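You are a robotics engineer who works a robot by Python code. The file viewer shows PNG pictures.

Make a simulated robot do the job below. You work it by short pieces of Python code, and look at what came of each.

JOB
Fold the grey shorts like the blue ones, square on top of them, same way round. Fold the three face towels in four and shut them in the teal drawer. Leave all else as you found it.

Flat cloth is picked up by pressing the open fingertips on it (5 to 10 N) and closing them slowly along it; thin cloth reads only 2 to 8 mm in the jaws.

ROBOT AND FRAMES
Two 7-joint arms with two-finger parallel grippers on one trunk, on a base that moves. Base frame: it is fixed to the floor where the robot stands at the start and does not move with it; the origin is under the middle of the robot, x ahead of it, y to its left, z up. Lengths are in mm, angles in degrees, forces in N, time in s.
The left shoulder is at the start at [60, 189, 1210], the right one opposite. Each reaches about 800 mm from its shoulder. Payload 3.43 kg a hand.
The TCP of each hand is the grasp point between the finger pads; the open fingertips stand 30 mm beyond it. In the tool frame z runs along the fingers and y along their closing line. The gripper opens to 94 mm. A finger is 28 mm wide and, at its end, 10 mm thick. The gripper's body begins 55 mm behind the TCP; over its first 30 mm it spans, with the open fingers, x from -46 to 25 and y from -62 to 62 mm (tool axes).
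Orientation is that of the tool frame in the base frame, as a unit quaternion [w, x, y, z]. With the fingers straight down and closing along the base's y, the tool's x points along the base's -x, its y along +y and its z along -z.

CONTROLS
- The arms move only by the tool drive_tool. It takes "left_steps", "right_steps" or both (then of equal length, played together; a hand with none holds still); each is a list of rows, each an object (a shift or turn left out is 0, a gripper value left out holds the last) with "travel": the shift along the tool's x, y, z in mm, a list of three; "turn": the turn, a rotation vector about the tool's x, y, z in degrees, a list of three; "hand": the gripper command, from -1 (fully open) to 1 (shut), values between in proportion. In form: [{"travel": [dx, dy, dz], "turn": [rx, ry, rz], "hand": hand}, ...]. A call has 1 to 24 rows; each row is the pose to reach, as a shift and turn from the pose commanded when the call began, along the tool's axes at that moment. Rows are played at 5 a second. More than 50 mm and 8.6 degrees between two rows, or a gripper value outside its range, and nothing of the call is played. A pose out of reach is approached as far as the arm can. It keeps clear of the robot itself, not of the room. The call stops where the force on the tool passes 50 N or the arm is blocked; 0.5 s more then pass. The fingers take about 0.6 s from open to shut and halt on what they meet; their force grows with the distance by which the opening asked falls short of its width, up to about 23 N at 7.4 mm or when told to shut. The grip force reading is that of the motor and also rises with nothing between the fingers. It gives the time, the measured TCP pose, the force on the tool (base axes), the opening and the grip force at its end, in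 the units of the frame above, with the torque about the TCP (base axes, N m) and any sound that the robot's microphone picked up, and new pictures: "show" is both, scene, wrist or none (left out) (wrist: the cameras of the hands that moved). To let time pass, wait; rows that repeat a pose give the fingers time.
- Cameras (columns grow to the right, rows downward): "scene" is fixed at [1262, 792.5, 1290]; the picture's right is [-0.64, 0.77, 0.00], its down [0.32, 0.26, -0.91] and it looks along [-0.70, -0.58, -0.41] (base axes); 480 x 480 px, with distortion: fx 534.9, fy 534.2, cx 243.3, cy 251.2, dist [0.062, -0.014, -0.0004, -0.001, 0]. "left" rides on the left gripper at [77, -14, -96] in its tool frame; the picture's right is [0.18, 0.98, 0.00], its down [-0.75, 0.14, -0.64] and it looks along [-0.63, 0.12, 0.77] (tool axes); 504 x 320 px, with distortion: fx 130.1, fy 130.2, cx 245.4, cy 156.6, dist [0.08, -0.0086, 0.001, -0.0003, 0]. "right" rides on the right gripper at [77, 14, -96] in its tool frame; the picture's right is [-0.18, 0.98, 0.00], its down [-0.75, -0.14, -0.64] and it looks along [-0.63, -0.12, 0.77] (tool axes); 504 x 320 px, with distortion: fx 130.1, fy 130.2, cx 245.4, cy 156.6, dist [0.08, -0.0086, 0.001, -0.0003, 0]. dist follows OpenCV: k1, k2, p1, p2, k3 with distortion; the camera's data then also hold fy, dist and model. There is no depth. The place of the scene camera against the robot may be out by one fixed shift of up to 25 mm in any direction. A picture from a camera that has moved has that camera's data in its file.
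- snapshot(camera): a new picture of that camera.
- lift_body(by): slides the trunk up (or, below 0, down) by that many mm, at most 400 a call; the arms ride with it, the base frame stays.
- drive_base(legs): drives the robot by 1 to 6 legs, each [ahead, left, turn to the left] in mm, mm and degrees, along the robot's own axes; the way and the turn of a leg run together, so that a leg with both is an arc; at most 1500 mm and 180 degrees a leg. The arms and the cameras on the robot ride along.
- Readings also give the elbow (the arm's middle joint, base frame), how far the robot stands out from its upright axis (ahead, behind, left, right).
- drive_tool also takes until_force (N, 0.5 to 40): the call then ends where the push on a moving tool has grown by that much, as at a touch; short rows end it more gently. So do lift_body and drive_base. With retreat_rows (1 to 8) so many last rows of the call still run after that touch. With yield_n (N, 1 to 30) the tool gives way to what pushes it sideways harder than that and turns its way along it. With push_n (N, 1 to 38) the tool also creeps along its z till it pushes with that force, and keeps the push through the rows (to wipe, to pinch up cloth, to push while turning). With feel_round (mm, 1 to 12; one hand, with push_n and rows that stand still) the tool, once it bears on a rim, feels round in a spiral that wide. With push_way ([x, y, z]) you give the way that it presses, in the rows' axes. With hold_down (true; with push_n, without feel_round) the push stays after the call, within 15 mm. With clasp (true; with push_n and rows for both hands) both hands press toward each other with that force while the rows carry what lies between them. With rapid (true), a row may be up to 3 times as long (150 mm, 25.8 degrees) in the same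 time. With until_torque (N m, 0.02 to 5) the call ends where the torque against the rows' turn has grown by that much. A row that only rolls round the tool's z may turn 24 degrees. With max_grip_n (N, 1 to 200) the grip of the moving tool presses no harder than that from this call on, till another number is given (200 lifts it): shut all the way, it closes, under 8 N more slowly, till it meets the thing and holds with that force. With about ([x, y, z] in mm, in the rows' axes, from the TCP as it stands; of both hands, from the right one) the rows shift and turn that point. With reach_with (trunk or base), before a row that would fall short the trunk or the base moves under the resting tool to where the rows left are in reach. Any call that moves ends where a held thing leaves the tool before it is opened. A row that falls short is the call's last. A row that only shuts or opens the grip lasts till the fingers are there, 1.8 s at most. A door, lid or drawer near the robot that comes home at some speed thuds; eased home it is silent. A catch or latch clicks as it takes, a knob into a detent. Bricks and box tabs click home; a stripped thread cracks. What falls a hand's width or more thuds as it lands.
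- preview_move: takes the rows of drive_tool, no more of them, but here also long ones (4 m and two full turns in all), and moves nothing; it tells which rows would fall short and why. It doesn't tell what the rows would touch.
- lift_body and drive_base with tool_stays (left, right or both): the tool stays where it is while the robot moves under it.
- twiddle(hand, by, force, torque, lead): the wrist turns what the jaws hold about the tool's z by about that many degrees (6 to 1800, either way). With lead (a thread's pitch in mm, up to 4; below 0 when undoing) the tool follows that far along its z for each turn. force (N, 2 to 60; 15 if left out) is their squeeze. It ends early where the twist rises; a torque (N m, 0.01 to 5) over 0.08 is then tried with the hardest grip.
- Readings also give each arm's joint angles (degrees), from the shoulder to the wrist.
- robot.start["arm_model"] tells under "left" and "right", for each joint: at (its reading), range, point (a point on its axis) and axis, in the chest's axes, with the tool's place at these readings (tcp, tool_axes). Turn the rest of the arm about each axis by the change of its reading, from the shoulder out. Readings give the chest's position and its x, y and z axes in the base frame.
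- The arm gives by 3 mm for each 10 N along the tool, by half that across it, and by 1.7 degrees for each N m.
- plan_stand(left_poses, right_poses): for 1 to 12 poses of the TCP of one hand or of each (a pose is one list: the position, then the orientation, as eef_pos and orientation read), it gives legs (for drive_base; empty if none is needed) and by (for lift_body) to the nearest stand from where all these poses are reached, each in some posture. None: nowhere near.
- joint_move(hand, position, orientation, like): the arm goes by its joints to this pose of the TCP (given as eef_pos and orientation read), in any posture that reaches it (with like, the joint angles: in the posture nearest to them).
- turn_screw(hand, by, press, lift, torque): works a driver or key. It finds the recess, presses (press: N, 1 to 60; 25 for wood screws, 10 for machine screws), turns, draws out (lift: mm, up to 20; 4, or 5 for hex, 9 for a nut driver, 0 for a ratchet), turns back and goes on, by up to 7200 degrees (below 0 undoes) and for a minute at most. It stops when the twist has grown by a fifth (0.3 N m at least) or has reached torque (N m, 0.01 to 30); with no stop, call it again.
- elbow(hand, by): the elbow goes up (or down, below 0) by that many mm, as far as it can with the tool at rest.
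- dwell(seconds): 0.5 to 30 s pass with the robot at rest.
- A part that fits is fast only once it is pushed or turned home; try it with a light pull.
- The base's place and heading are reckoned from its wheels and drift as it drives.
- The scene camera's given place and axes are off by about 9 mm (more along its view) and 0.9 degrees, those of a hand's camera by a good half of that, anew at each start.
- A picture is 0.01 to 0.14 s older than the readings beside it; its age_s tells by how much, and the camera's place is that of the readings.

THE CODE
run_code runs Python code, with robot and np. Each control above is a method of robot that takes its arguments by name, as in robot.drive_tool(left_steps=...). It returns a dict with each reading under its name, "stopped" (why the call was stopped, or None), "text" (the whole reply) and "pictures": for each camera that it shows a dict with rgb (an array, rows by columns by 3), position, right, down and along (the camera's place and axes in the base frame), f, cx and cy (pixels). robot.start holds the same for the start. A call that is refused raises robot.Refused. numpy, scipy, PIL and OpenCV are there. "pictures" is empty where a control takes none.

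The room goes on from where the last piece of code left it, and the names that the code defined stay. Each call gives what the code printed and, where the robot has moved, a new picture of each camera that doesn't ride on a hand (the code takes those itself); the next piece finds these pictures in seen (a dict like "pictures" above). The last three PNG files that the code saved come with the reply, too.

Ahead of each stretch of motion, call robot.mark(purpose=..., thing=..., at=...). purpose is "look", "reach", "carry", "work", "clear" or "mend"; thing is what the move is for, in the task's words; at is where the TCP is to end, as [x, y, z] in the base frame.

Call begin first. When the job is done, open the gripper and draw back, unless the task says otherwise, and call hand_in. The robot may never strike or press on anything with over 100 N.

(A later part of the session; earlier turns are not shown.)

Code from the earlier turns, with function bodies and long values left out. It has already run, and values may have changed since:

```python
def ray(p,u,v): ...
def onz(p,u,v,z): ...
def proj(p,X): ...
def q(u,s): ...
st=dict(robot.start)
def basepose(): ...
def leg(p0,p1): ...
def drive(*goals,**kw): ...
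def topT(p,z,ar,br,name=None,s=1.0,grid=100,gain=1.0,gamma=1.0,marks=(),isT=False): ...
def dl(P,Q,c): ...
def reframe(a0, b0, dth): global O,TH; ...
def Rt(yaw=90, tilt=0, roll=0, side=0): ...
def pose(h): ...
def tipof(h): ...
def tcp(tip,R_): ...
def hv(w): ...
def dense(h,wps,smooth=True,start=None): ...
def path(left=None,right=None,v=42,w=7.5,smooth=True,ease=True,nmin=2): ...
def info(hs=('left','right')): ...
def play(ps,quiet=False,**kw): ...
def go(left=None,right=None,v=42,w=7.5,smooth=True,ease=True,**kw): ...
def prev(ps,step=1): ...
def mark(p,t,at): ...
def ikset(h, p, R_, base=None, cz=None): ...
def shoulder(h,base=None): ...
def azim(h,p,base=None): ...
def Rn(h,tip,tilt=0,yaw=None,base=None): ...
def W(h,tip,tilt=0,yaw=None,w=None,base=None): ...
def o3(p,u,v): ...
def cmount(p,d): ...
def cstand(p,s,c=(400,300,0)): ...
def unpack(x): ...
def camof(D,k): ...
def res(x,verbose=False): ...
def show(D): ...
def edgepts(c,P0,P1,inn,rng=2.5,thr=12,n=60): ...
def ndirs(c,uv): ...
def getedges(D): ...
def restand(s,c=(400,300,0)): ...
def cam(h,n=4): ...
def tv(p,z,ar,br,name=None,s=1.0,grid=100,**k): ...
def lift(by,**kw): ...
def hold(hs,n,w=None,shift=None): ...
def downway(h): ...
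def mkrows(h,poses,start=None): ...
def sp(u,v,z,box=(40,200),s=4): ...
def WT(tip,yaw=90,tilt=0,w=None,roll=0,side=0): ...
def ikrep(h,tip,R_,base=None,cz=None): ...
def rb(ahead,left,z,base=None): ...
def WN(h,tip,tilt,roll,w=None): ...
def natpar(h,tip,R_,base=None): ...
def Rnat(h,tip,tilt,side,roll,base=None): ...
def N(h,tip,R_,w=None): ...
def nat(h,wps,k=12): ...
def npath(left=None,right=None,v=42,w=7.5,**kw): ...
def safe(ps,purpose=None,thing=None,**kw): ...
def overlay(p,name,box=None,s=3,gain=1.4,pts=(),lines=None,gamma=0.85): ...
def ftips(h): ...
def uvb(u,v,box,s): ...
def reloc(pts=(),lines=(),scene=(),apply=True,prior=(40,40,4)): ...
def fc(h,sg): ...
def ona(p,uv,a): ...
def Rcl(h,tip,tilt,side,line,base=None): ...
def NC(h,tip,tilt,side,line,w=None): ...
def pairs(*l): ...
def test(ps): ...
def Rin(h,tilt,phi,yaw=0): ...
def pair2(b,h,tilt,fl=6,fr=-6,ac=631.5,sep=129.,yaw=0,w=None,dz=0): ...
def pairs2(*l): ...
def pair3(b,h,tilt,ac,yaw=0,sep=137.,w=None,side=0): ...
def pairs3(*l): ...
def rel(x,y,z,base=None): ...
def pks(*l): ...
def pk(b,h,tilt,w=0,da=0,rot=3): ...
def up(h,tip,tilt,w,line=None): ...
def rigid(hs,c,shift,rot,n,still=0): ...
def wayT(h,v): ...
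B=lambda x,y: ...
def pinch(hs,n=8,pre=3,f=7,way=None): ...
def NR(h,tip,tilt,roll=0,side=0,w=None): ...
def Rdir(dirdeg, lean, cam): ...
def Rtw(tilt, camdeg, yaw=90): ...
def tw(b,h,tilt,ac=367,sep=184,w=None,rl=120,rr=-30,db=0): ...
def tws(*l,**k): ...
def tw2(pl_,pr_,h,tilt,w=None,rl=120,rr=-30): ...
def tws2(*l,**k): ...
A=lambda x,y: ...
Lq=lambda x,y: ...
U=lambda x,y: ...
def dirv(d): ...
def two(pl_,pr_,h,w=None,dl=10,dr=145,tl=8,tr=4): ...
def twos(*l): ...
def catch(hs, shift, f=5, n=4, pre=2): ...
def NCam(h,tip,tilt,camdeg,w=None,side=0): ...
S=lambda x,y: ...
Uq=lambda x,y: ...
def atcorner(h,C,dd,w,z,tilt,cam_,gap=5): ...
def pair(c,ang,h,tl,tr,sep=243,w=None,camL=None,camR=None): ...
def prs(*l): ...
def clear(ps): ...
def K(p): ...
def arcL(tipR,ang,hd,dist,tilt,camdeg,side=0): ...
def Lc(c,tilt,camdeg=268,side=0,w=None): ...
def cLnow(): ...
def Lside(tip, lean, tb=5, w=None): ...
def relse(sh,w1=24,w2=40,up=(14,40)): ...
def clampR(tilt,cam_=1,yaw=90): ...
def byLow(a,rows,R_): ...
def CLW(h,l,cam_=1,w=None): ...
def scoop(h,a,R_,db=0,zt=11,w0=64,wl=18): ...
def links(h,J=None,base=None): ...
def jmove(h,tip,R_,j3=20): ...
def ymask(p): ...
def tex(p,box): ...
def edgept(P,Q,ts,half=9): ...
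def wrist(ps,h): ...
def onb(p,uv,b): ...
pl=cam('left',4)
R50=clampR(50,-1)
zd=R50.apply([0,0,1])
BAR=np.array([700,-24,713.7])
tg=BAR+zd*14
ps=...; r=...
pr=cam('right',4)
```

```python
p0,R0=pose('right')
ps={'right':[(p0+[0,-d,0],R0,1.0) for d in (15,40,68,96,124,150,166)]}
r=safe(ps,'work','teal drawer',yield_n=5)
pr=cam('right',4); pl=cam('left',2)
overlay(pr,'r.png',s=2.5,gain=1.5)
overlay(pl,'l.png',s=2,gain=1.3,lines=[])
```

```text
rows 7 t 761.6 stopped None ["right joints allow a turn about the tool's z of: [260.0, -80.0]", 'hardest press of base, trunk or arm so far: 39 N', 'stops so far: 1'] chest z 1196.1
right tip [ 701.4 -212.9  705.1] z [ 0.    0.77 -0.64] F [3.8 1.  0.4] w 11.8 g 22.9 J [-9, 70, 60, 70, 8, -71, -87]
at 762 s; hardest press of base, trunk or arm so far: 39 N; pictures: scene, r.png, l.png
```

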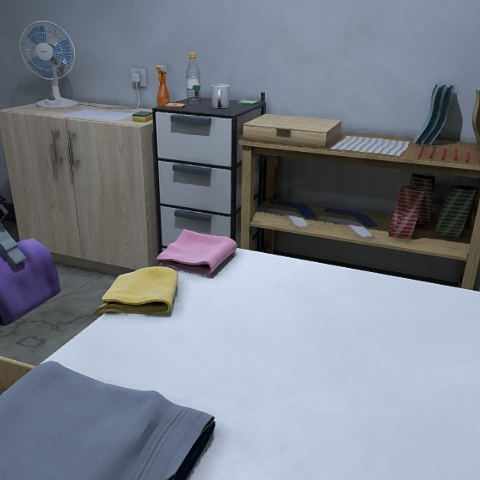

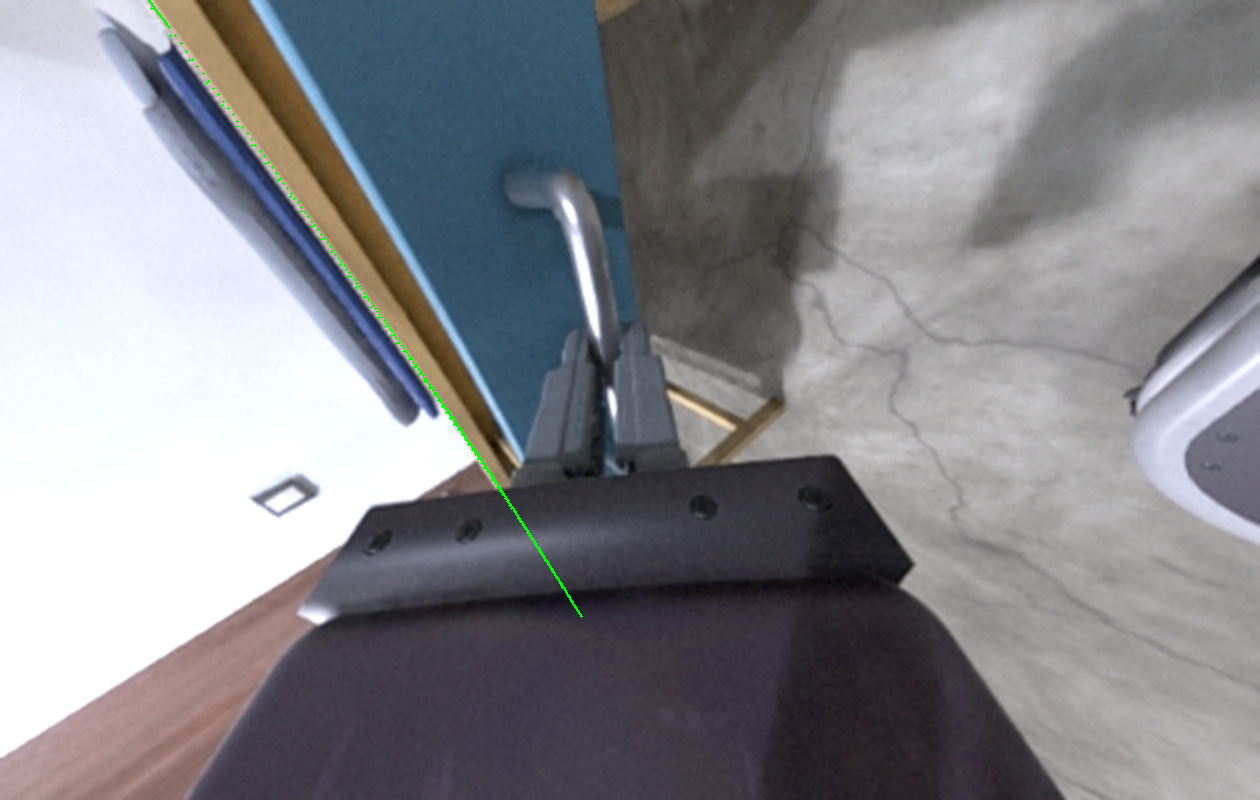

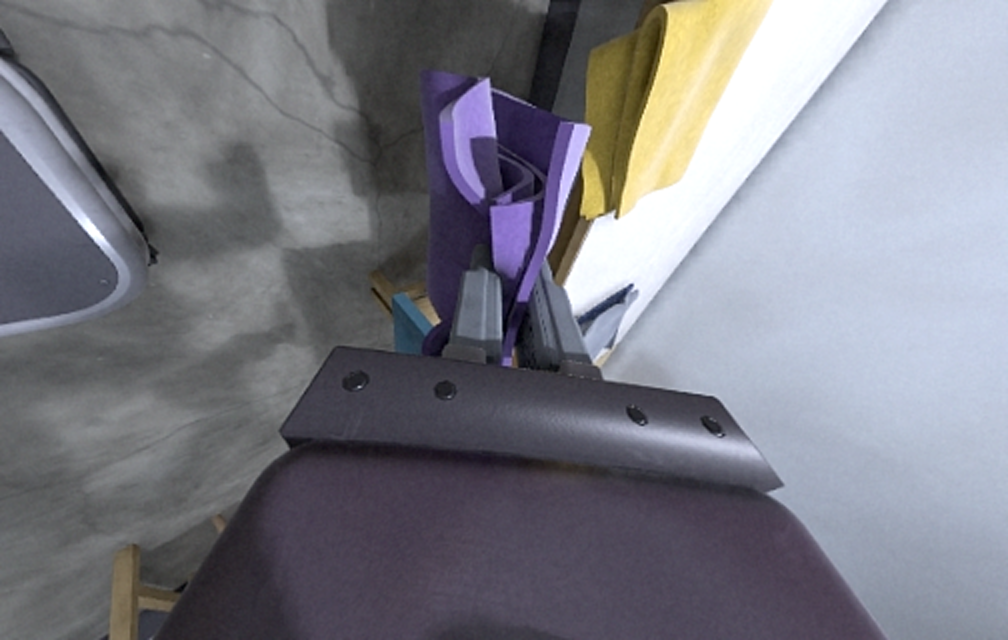

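```python
bar0=tipof('right')-pose('right')[1].apply([0,0,14]); print(bar0)
rows=[]
for d,tl in [(12,47),(30,42),(50,37),(70,32),(90,27),(108,23),(122,21)]:
    R_=clampR(tl,-1); t_=bar0+[0.008*d,-d,0]+R_.apply([0,0,14]); rows.append((tcp(t_,R_),R_,1.0))
ps={'right':rows}; print(wrist(ps,'right').tolist())
r=safe(ps,'work','teal drawer',until_force=14)
pr=cam('right',4); p=cam('scene',2)
overlay(pr,'r.png',s=2.5,gain=1.5)
print(tipof('right')-pose('right')[1].apply([0,0,14]))
```

```text
[ 701.37366252 -223.72048403  713.99195397]
[[240.0, -162.0, -331.0], [235.0, -162.0, -318.0], [230.0, -162.0, -306.0], [226.0, -162.0, -295.0], [223.0, -162.0, -285.0], [219.0, -162.0, -279.0], [212.0, -162.0, -276.0]]
rows 7 t 765.4 stopped stopped in row 5 (right hand): the force on the tool changed by as much as was asked; the commanded pose now lies on the row's line, as far along as the tool got ["right joints allow a turn about the tool's z of: [250.0, -80.0]", 'hardest press of base, trunk or arm so far: 39 N', 'stops so far: 1', "stopped in row 5 (right hand): the force on the tool changed by as much as was asked; the commanded pose now lies on the row's line, as far along as the tool got"] chest z 1196.0
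right tip [ 701.4 -287.3  703.8] z [-0.    0.53 -0.85] F [4.9 1.2 2.4] w 11.8 g 22.9 J [-10, 60, 62, 84, 6, -58, -85]
[ 701.43725252 -294.6924987   715.70121355]
at 766 s; hardest press of base, trunk or arm so far: 39 N; pictures: scene, r.png
```

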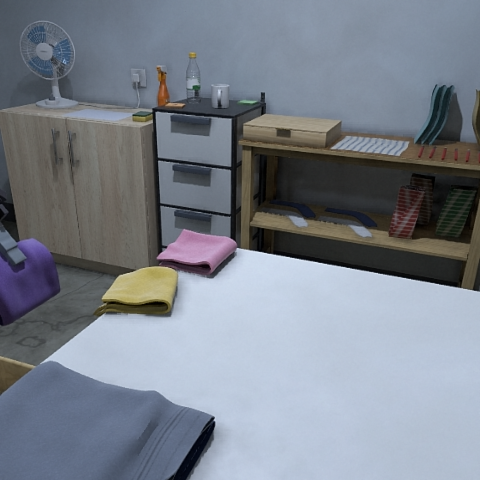

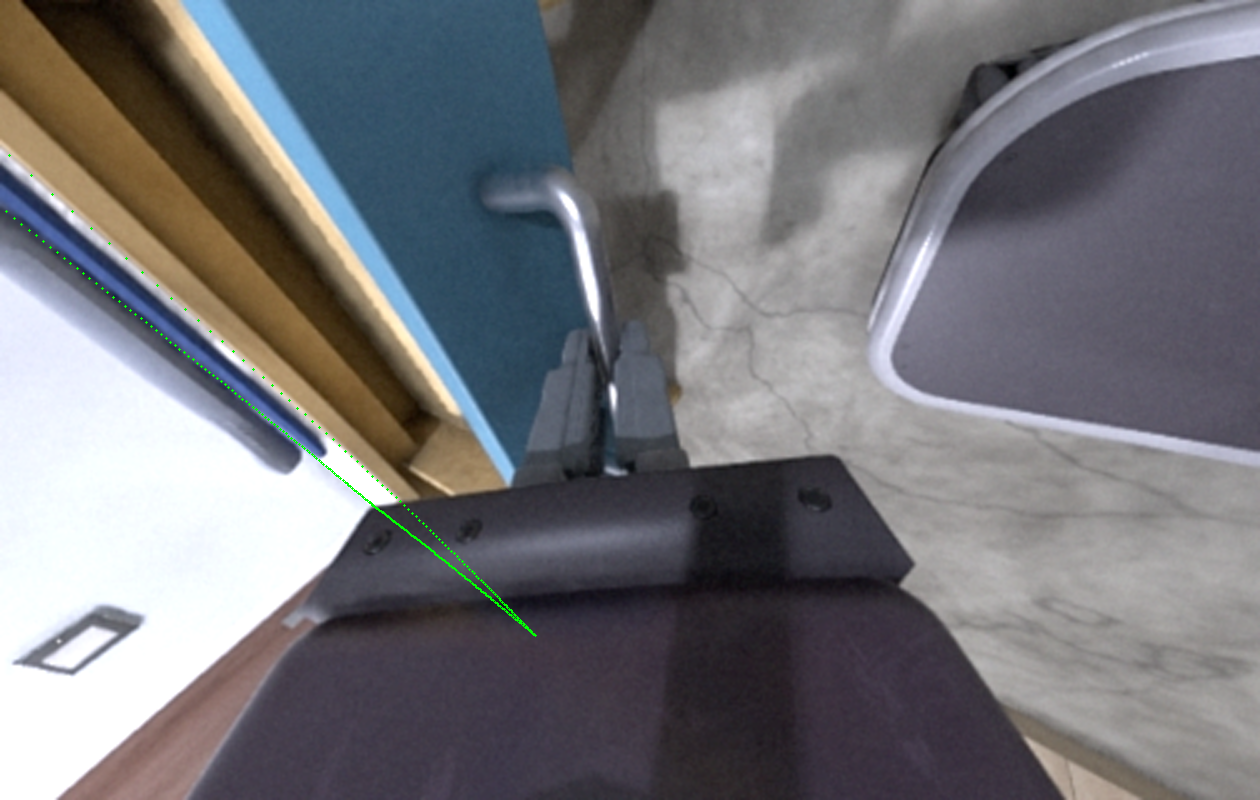

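```python
p0,R0=pose('right'); z0=R0.apply([0,0,1]); t0=tipof('right')
ps={'right':[(p0,R0,hv(30)),(p0-z0*14,R0,hv(32))]}
play(ps,quiet=True) if False else None
mark('clear','teal drawer',(765,-235,955))
Rr=clampR(38,-1)
e=path(None,[(p0-z0*1,R0,hv(31)),(p0-z0*30+[0,4,0],R0,hv(33)),(tcp([730,-290,830],clampR(30,-1)),clampR(30,-1),hv(50)),(tcp([765,-235,925],Rr),Rr,hv(70))],v=40)
ps={'right':[(p0,R0,hv(30))]+e['right']}
for x in ps['right']: print((x[0]+x[1].apply([0,0,30])).round(),round((1-x[2])*47),end='; ')
print(wrist(ps,'right').tolist()); print(test(ps))
```

```text
[ 701. -287.  704.] 30; [ 701. -297.  721.] 0; [ 705. -299.  755.] 0; [ 715. -296.  788.] 0; [ 726. -292.  820.] 0; [ 737. -283.  853.] 0; [ 748. -267.  883.] 0; [ 759. -247.  911.] 0; [ 765. -235.  925.] 0; [[226.0, -162.0, -292.0], [216.0, -162.0, -276.0], [216.0, -165.0, -241.0], [221.0, -175.0, -206.0], [227.0, -187.0, -173.0], [230.0, -198.0, -144.0], [237.0, -208.0, -119.0], [249.0, -219.0, -97.0], [257.0, -225.0, -86.0]]
every row is in reach
at 766 s; hardest press of base, trunk or arm so far: 39 N; pictures: scene
```

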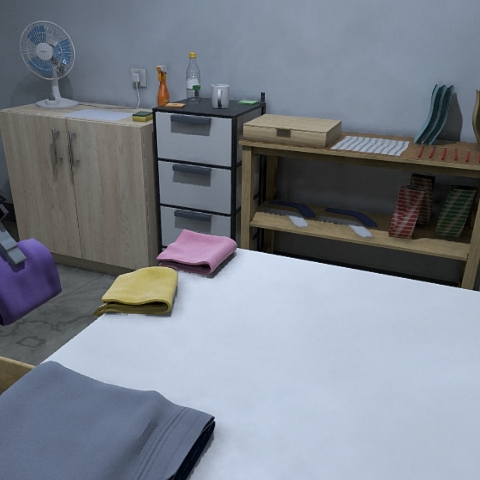

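```python
ws=[30,32,34,42,50,58,66,70,70]
ps={'right':[(x[0],x[1],hv(w_)) for x,w_ in zip(ps['right'],ws)]}
r=safe(ps)
pr=cam('right',6); p=cam('scene',2)
overlay(pr,'r.png',s=2.5,gain=1.4)
tv(pr,750,(420,960),(-330,80),'t.png',s=2,grid=50,gain=1.4)
tv(pr,672,(420,960),(-330,80),'t2.png',s=2,grid=50,gain=1.4)
```

```text
rows 9 t 769.6 stopped None ["right joints allow a turn about the tool's z of: [260.0, -80.0]", 'hardest press of base, trunk or arm so far: 39 N', 'stops so far: 1'] chest z 1195.6
right tip [ 766.6 -236.7  921.9] z [-0.    0.61 -0.79] F [-1.3 -0.5  0.2] w 69.8 g 0.1 J [11, 15, 51, 122, -9, -46, -91]
at 770 s; hardest press of base, trunk or arm so far: 39 N; pictures: scene, r.png, t.png, t2.png
```

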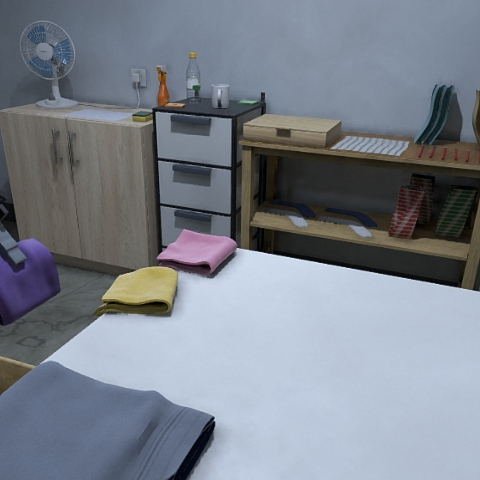

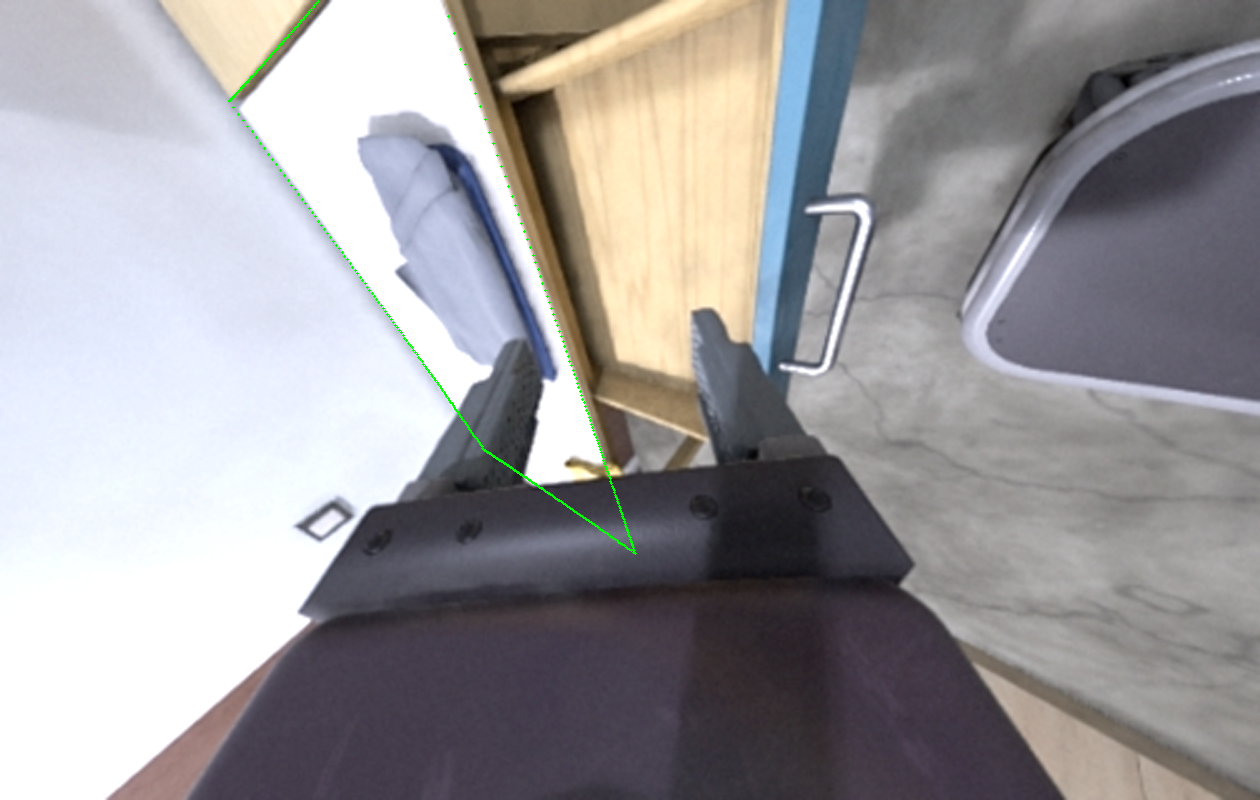

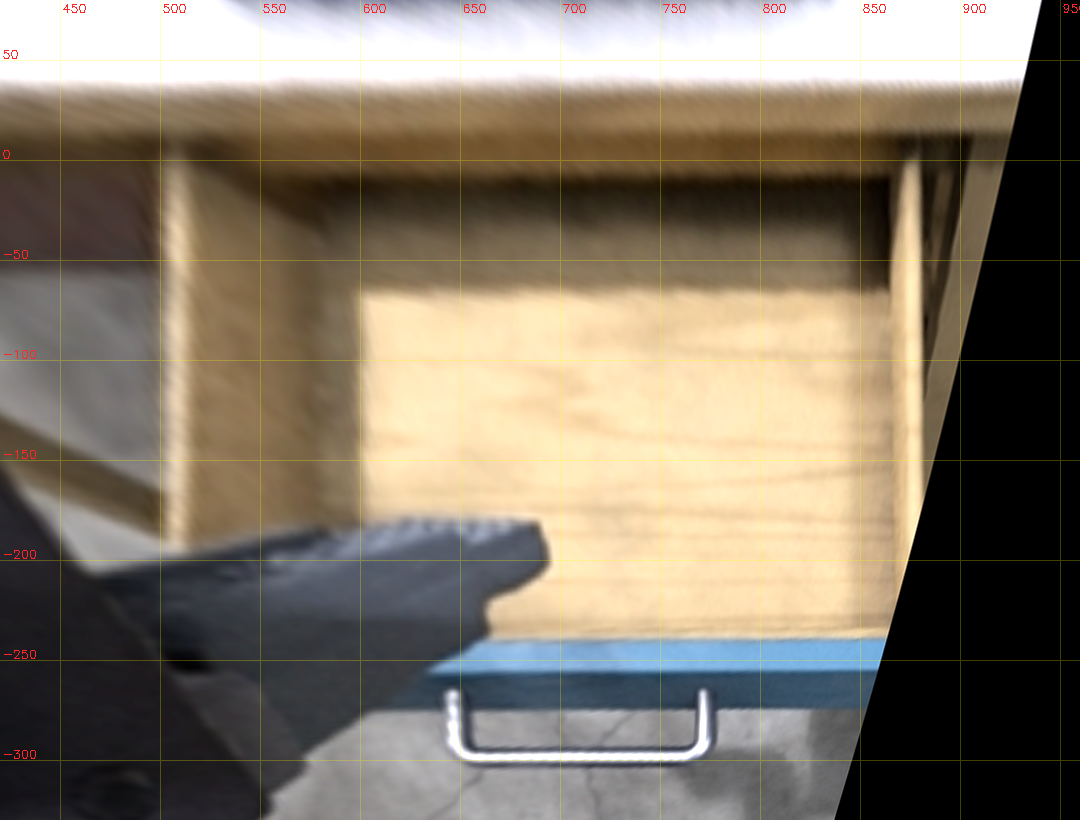

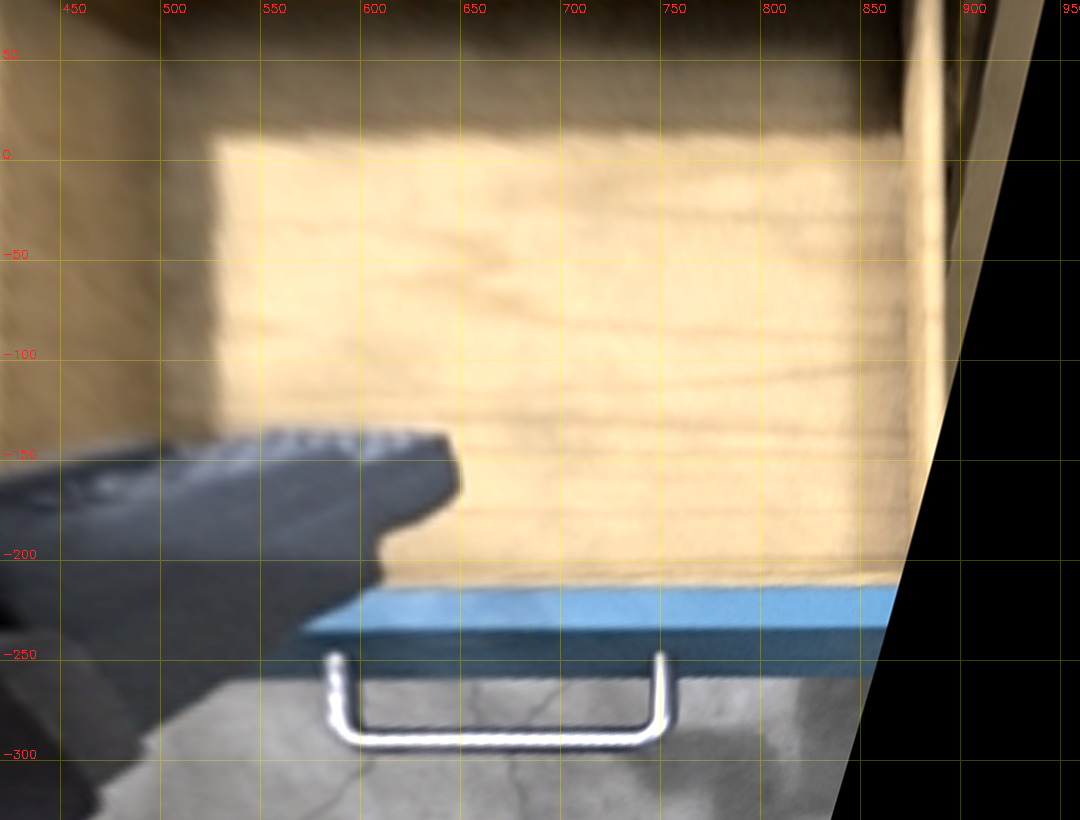

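```python
pr_c=pr
def movecam(c,pose_now,pose_then):
    (p1,R1),(p2,R2)=pose_now,pose_then; D=R2*R1.inv(); o=dict(c)
    o['position']=p2+D.apply(np.array(c['position'])-p1)
    for k in('right','down','along'): o[k]=D.apply(np.array(c[k]))
    return o
pr_old=movecam(pr,pose('right'),(p0,R0))
def bz(c1,uv1,c2,uv2):
    # line along a seen from two cameras -> (b,z)
    M=[];v=[]
    for c,uvs in((c1,uv1),(c2,uv2)):
        for uv in uvs:
            o,d=ray(c,*uv); n=np.array([d[2],-d[1]]); n/=np.linalg.norm(n); M.append(n); v.append(n@o[1:])
    return np.linalg.lstsq(np.array(M),np.array(v),rcond=None)[0].round(1)
def q25(*l): return [(q(u,2.5),q(v,2.5)) for u,v in l]
overlay(pr,'r.png',box=(180,0,340,190),s=6,gain=1.3,lines=[],gamma=0.6)
print(pr['position'].round(),pr_old['position'].round())
def tvpt(a,b,z): return tuple(proj(pr,np.array([a,b,z],float)))
print('rail bottom',bz(pr,[tvpt(700,-9,750),tvpt(800,-9,750)],pr_old,q25((130,135),(270,295))))
print('top underside',bz(pr,[tvpt(700,13,750),tvpt(800,13,750)],pr_old,q25((100,205),(250,350))))
print('front top inner',bz(pr,[tvpt(700,-240,750),tvpt(800,-240,750)],pr_old,q25((255,125),(370,295))))
print('shadow edge on floor',bz(pr,[tvpt(700,-65,750),tvpt(800,-65,750)],pr_old,q25((228,145),(340,300))))
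```

```text
[ 844. -327. 1012.] [ 779. -366.  804.]
rail bottom [ 12.1 732.6]
top underside [-12.2 769.4]
front top inner [-243.8  761.4]
shadow edge on floor [-19.1 704.2]
at 770 s; hardest press of base, trunk or arm so far: 39 N; pictures: r.png
```

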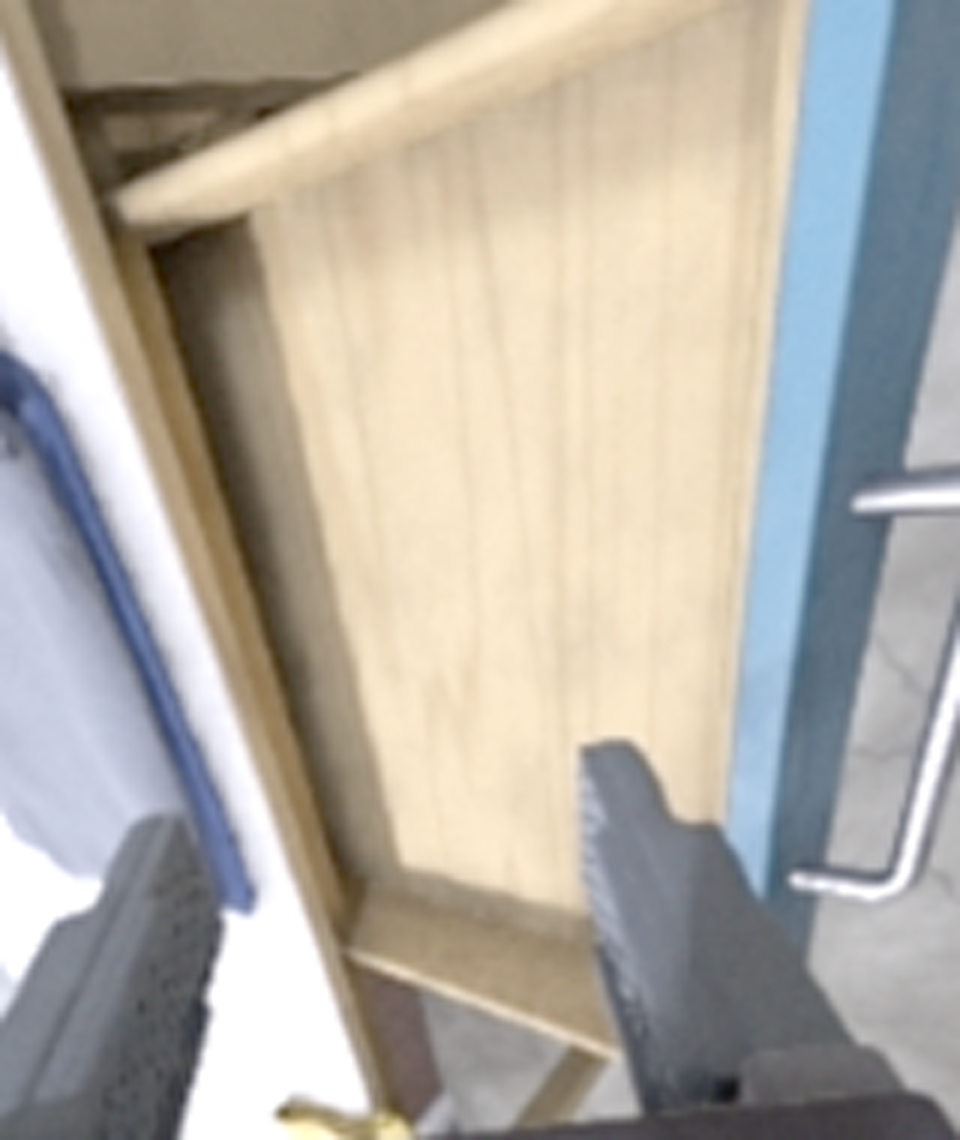

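```python
pr=cam('right',16); pr_c=pr
overlay(pr,'r.png',box=(180,0,250,70),s=14,gain=1.5,lines=[],gamma=0.55)
overlay(pr,'r2.png',box=(215,125,285,195),s=14,gain=1.5,lines=[],gamma=0.55)
p=cam('scene',8); overlay(p,'s.png',box=(0,330,80,410),s=10,gain=1.6)
```

```text
at 770 s; hardest press of base, trunk or arm so far: 39 N; pictures: r.png, r2.png, s.png
```

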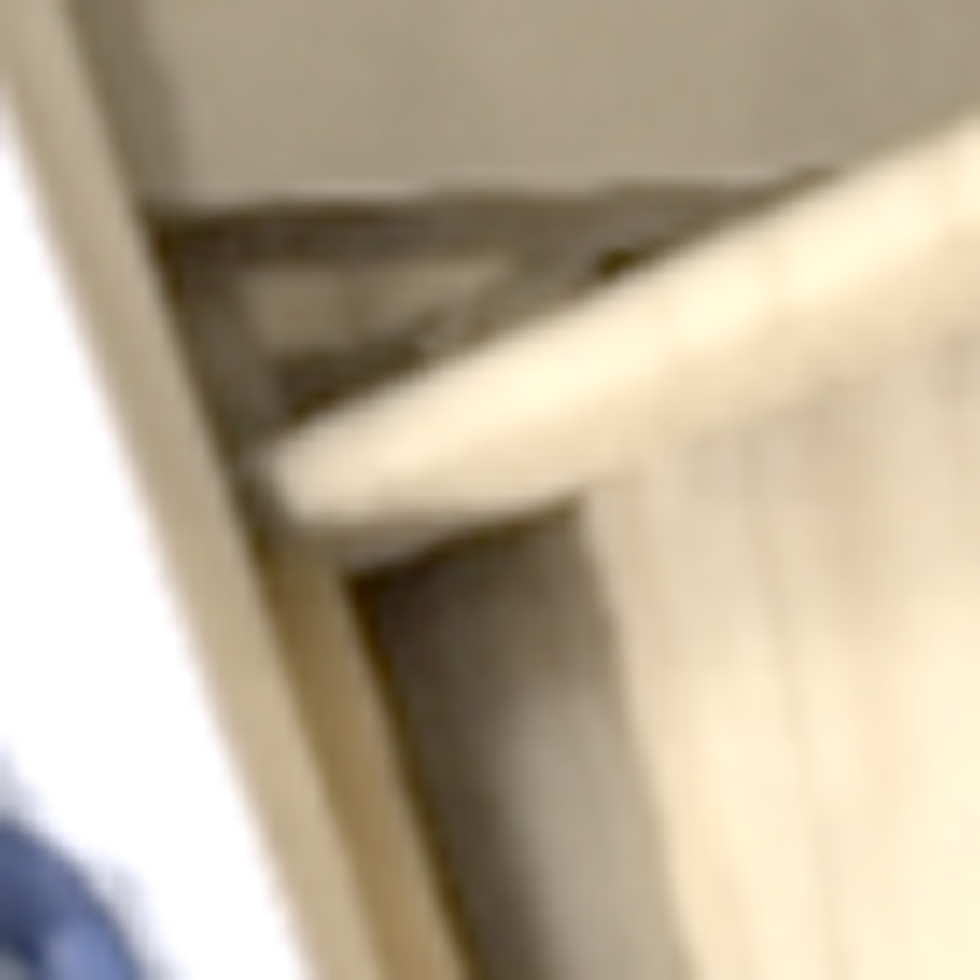

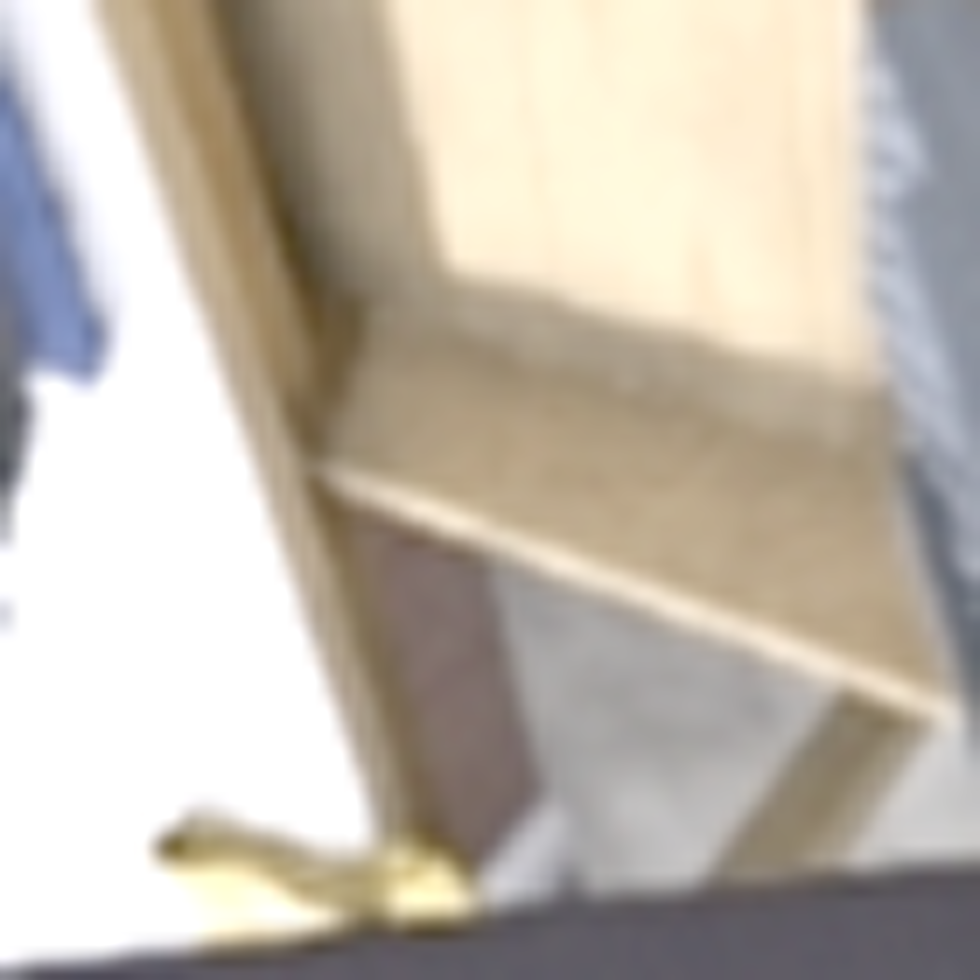

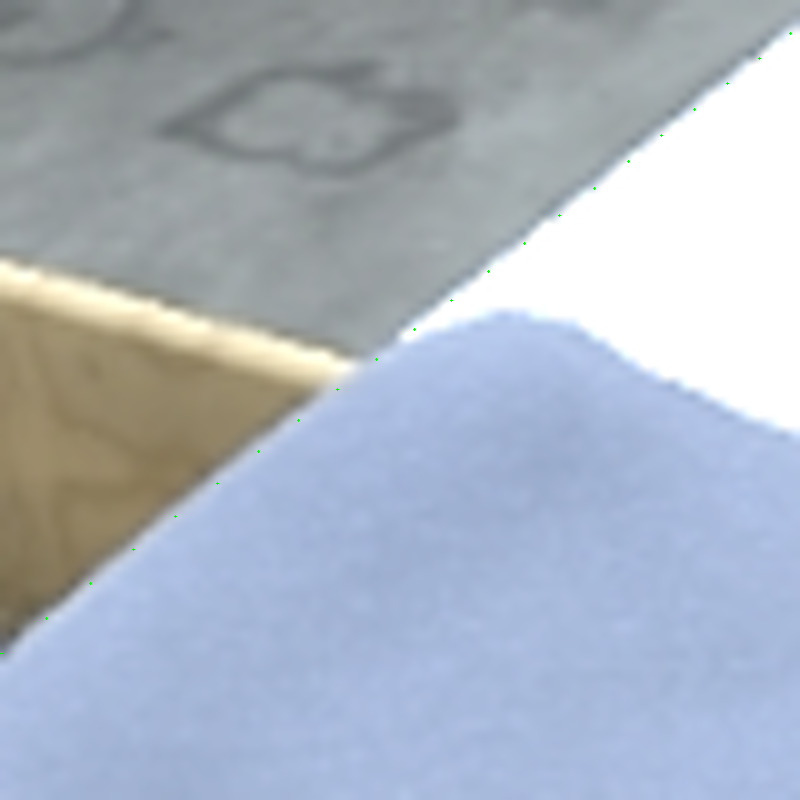

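```python
for nm,(b,z) in {'top edge':(0,777),'underside':(0,757),'rail':(32,717),'backwall base':(66,688),'shadow':(-3,688),'front top in':(-243,759),'front top out':(-259,759)}.items():
    print(nm,[ ((proj(pr_old,np.array([a,b,z],float))+0.5)*2.5).round().tolist() for a in (866,800,700,600,520)])
bs=(0,330,80,410)
# left wall top from scene + right camera
o,d=ray(p,*uvb(150,328,bs,10)); 
for z in (745,750,755,760): print(z,onz(p,*uvb(150,335,bs,10),z).round(),onz(pr,*uvb(640,595,(215,125,285,195),14),z).round())
for z in (680,688,696): print(z,'left base',onz(pr,*uvb(640,385,(215,125,285,195),14),z).round(),'right base',onz(pr,*uvb(580,500,(180,0,250,70),14),z).round(),'corner R',onz(pr,*uvb(350,578,(180,0,250,70),14),z).round(),'corner L',onz(pr,*uvb(310,295,(215,125,285,195),14),z).round())
```

```text
top edge [[-200.0, -45.0], [11.0, 158.0], [216.0, 337.0], [326.0, 433.0], [381.0, 484.0]]
underside [[-120.0, -46.0], [75.0, 152.0], [252.0, 323.0], [349.0, 418.0], [400.0, 470.0]]
rail [[23.0, -16.0], [165.0, 148.0], [297.0, 296.0], [375.0, 386.0], [417.0, 436.0]]
backwall base [[96.0, 8.0], [208.0, 147.0], [317.0, 280.0], [385.0, 365.0], [423.0, 414.0]]
shadow [[115.0, -30.0], [240.0, 136.0], [352.0, 287.0], [418.0, 377.0], [454.0, 428.0]]
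front top in [[-24999.0, -24999.0], [204.0, 41.0], [455.0, 404.0], [533.0, 526.0], [567.0, 581.0]]
front top out [[-24999.0, -24999.0], [230.0, 20.0], [480.0, 413.0], [553.0, 537.0], [584.0, 593.0]]
745 [510. -71. 745.] [ 501. -104.  745.]
750 [515. -66. 750.] [ 507. -108.  750.]
755 [520. -60. 755.] [ 514. -113.  755.]
760 [525. -54. 760.] [ 520. -117.  760.]
680 left base [511. -64. 680.] right base [869.   5. 680.] corner R [870.  75. 680.] corner L [506.  69. 680.]
688 left base [519. -70. 688.] right base [869.  -3. 688.] corner R [869.  65. 688.] corner L [514.  60. 688.]
696 left base [527. -76. 696.] right base [868. -11. 696.] corner R [868.  55. 696.] corner L [522.  50. 696.]
at 770 s; hardest press of base, trunk or arm so far: 39 N; pictures: none, as the robot has not moved
```

```python
ZF=688
keys=[((612,-60,885),40),((612,-55,790),38),((612,-108,706),30),((612,-35,704),30)]
for base,cz in [((541,-638,90),1196),((541,-638,90),1120),((541,-590,90),1196),((640,-620,90),1196),((700,-620,90),1196),((541,-620,75),1196)]:
    print(base,cz)
    for t_,tl in keys: print('   ',t_,ikrep('left',np.array(t_,float),clampR(tl,1),np.array(base,float),cz))
```

```text
(541, -638, 90) 1196
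    (612, -60, 885) j1 -35 j2 39..78 j5 -89..88 j6 -24..23 j7 -26..150
    (612, -55, 790) j1 -34 j2 63..94 j5 -89..84 j6 -23..21 j7 -22..150
    (612, -108, 706) j1 -36 j2 75..104 j5 -87..88 j6 -18..18 j7 -31..145
    (612, -35, 704) j1 -31 j2 98..114 j5 46..55 j6 19..21 j7 9..18
(541, -638, 90) 1120
    (612, -60, 885) j1 -35 j2 24..68 j5 -90..89 j6 -22..28 j7 -27..151
    (612, -55, 790) j1 -34 j2 45..81 j5 -88..89 j6 -22..22 j7 -27..150
    (612, -108, 706) j1 -36 j2 54..90 j5 -87..90 j6 -18..20 j7 -32..144
    (612, -35, 704) j1 -31 j2 74..98 j5 47..66 j6 17..21 j7 -3..17
(541, -590, 90) 1196
    (612, -60, 885) j1 -39 j2 28..75 j5 -87..90 j6 -29..24 j7 -32..144
    (612, -55, 790) j1 -38 j2 52..90 j5 -89..-54 j6 -28..-22 j7 109..148
    (612, -108, 706) j1 -40 j2 66..100 j5 -86..83 j6 -23..19 j7 -29..139
    (612, -35, 704) j1 -35 j2 82..106 j5 -89..89 j6 -17..17 j7 -30..148
(640, -620, 90) 1196
    (612, -60, 885) j1 -25 j2 20..74 j5 -84..81 j6 -30..16 j7 -10..154
    (612, -55, 790) j1 -24 j2 46..88 j5 -64..-30 j6 -30..-16 j7 97..134
    (612, -108, 706) j1 -26 j2 60..99 j5 -70..-28 j6 -27..-13 j7 93..137
    (612, -35, 704) j1 -22 j2 76..105 j5 -79..88 j6 -14..11 j7 -17..150
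(700, -620, 90) 1196
    (612, -60, 885) j1 -16 j2 15..72 j5 -66..-19 j6 -33..-11 j7 94..143
    (612, -55, 790) j1 -16 j2 42..88 j5 -41..-17 j6 -34..-15 j7 92..118
    (612, -108, 706) j1 -17 j2 57..99 j5 -35..-16 j6 -31..-15 j7 89..110
    (612, -35, 704) j1 -14 j2 72..104 j5 -63..-25 j6 -16..-8 j7 102..140
(541, -620, 75) 1196
    (612, -60, 885) j1 -23 j2 21..74 j5 -90..84 j6 -32..24 j7 -25..149
    (612, -55, 790) j1 -22 j2 46..88 j5 -79..-45 j6 -32..-22 j7 100..138
    (612, -108, 706) j1 -25 j2 62..100 j5 -78..-44 j6 -27..-19 j7 95..131
    (612, -35, 704) j1 -18 j2 75..104 j5 -88..84 j6 -18..16 j7 -23..148
at 770 s; hardest press of base, trunk or arm so far: 39 N; pictures: none, as the robot has not moved
```

```python
ps=npath([N('left',np.array([378,-135,890.]),clampR(40,1))],None,v=36)
r=safe(ps,'carry','purple face towel')
mark('carry','purple face towel',(610,-92,910))
r=drive((772,-595,90))
info()
pl=cam('left',6); pr=cam('right',4); p=cam('scene',3)
overlay(pl,'l.png',s=2.5,gain=1.4,pts=[(519,-241,688),(519,0,688),(519,66,688),(519,0,755),(519,32,717)])
overlay(pr,'r.png',s=2.5,gain=1.3,pts=[(624,-294,715),(763,-294,715)])
overlay(p,'s.png',box=(0,240,160,440),s=4,gain=1.4,pts=ftips('left'))
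```

```text
rows 4 t 771.4 stopped None ["left joints allow a turn about the tool's z of: [80.0, -260.0]", 'hardest press of base, trunk or arm so far: 39 N', 'stops so far: 1'] chest z 1195.6
left tip [ 378.2 -135.2  889.9] z [-0.    0.64 -0.76] F [-0.3 -0.6  0.3] w 16.4 g 21.0 J [-5, 27, 50, 98, 6, -36, -91]
legs [[  42.2 -231.2   -0.3]] stopped None base [ 772.1 -589.5   90.3]
left tip [609.2 -91.1 889.5] z [ 0.    0.64 -0.76] F [-0.4 -0.6  0.3] w 16.4 g 21.8 J [-5, 27, 50, 98, 6, -36, -91]
right tip [ 997.3 -194.5  921.7] z [-0.    0.61 -0.79] F [-1.4 -0.9  0.7] w 69.8 g 0.1 J [11, 15, 51, 122, -9, -46, -91]
at 774 s; hardest press of base, trunk or arm so far: 39 N; pictures: scene, l.png, r.png, s.png
```

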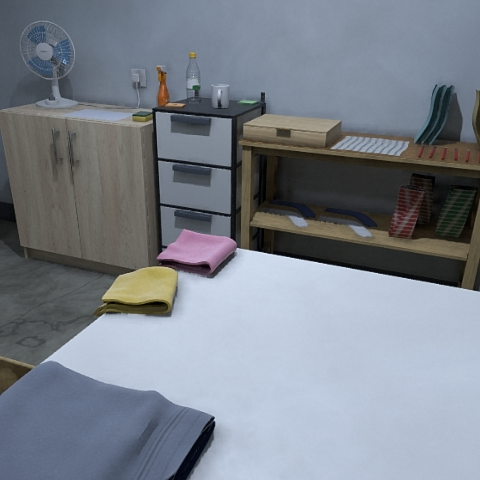

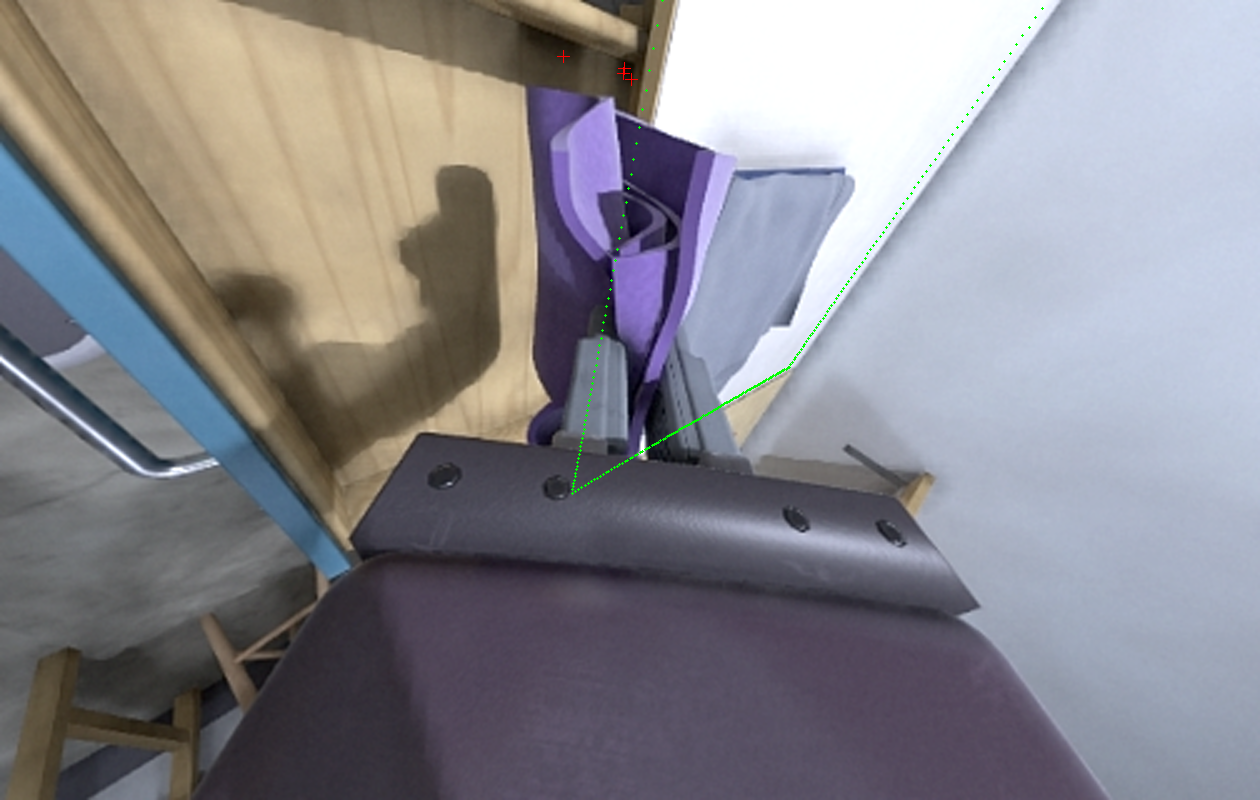

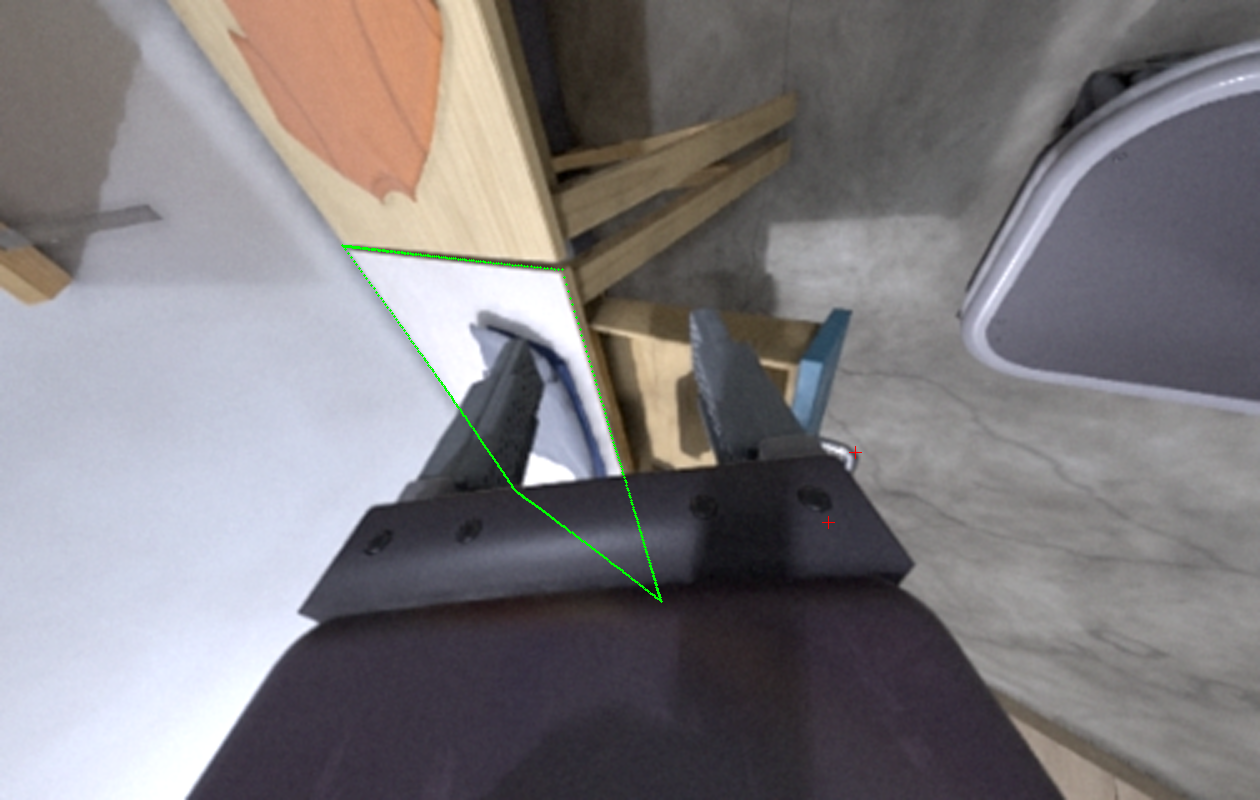

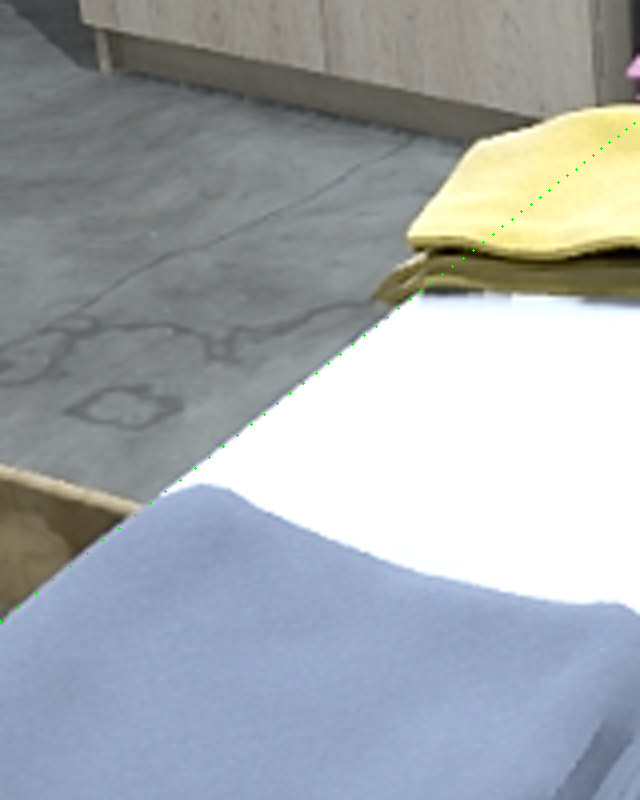

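```python
pl_d=pl
tv(pl,694,(480,900),(-320,80),'t.png',s=2.2,grid=50,gain=1.4)
tv(pl,762,(480,900),(-320,80),'t2.png',s=2.2,grid=50,gain=1.4)
print(pl['position'].round())
```

```text
[ 534. -187.  974.]
at 774 s; hardest press of base, trunk or arm so far: 39 N; pictures: t.png, t2.png
```

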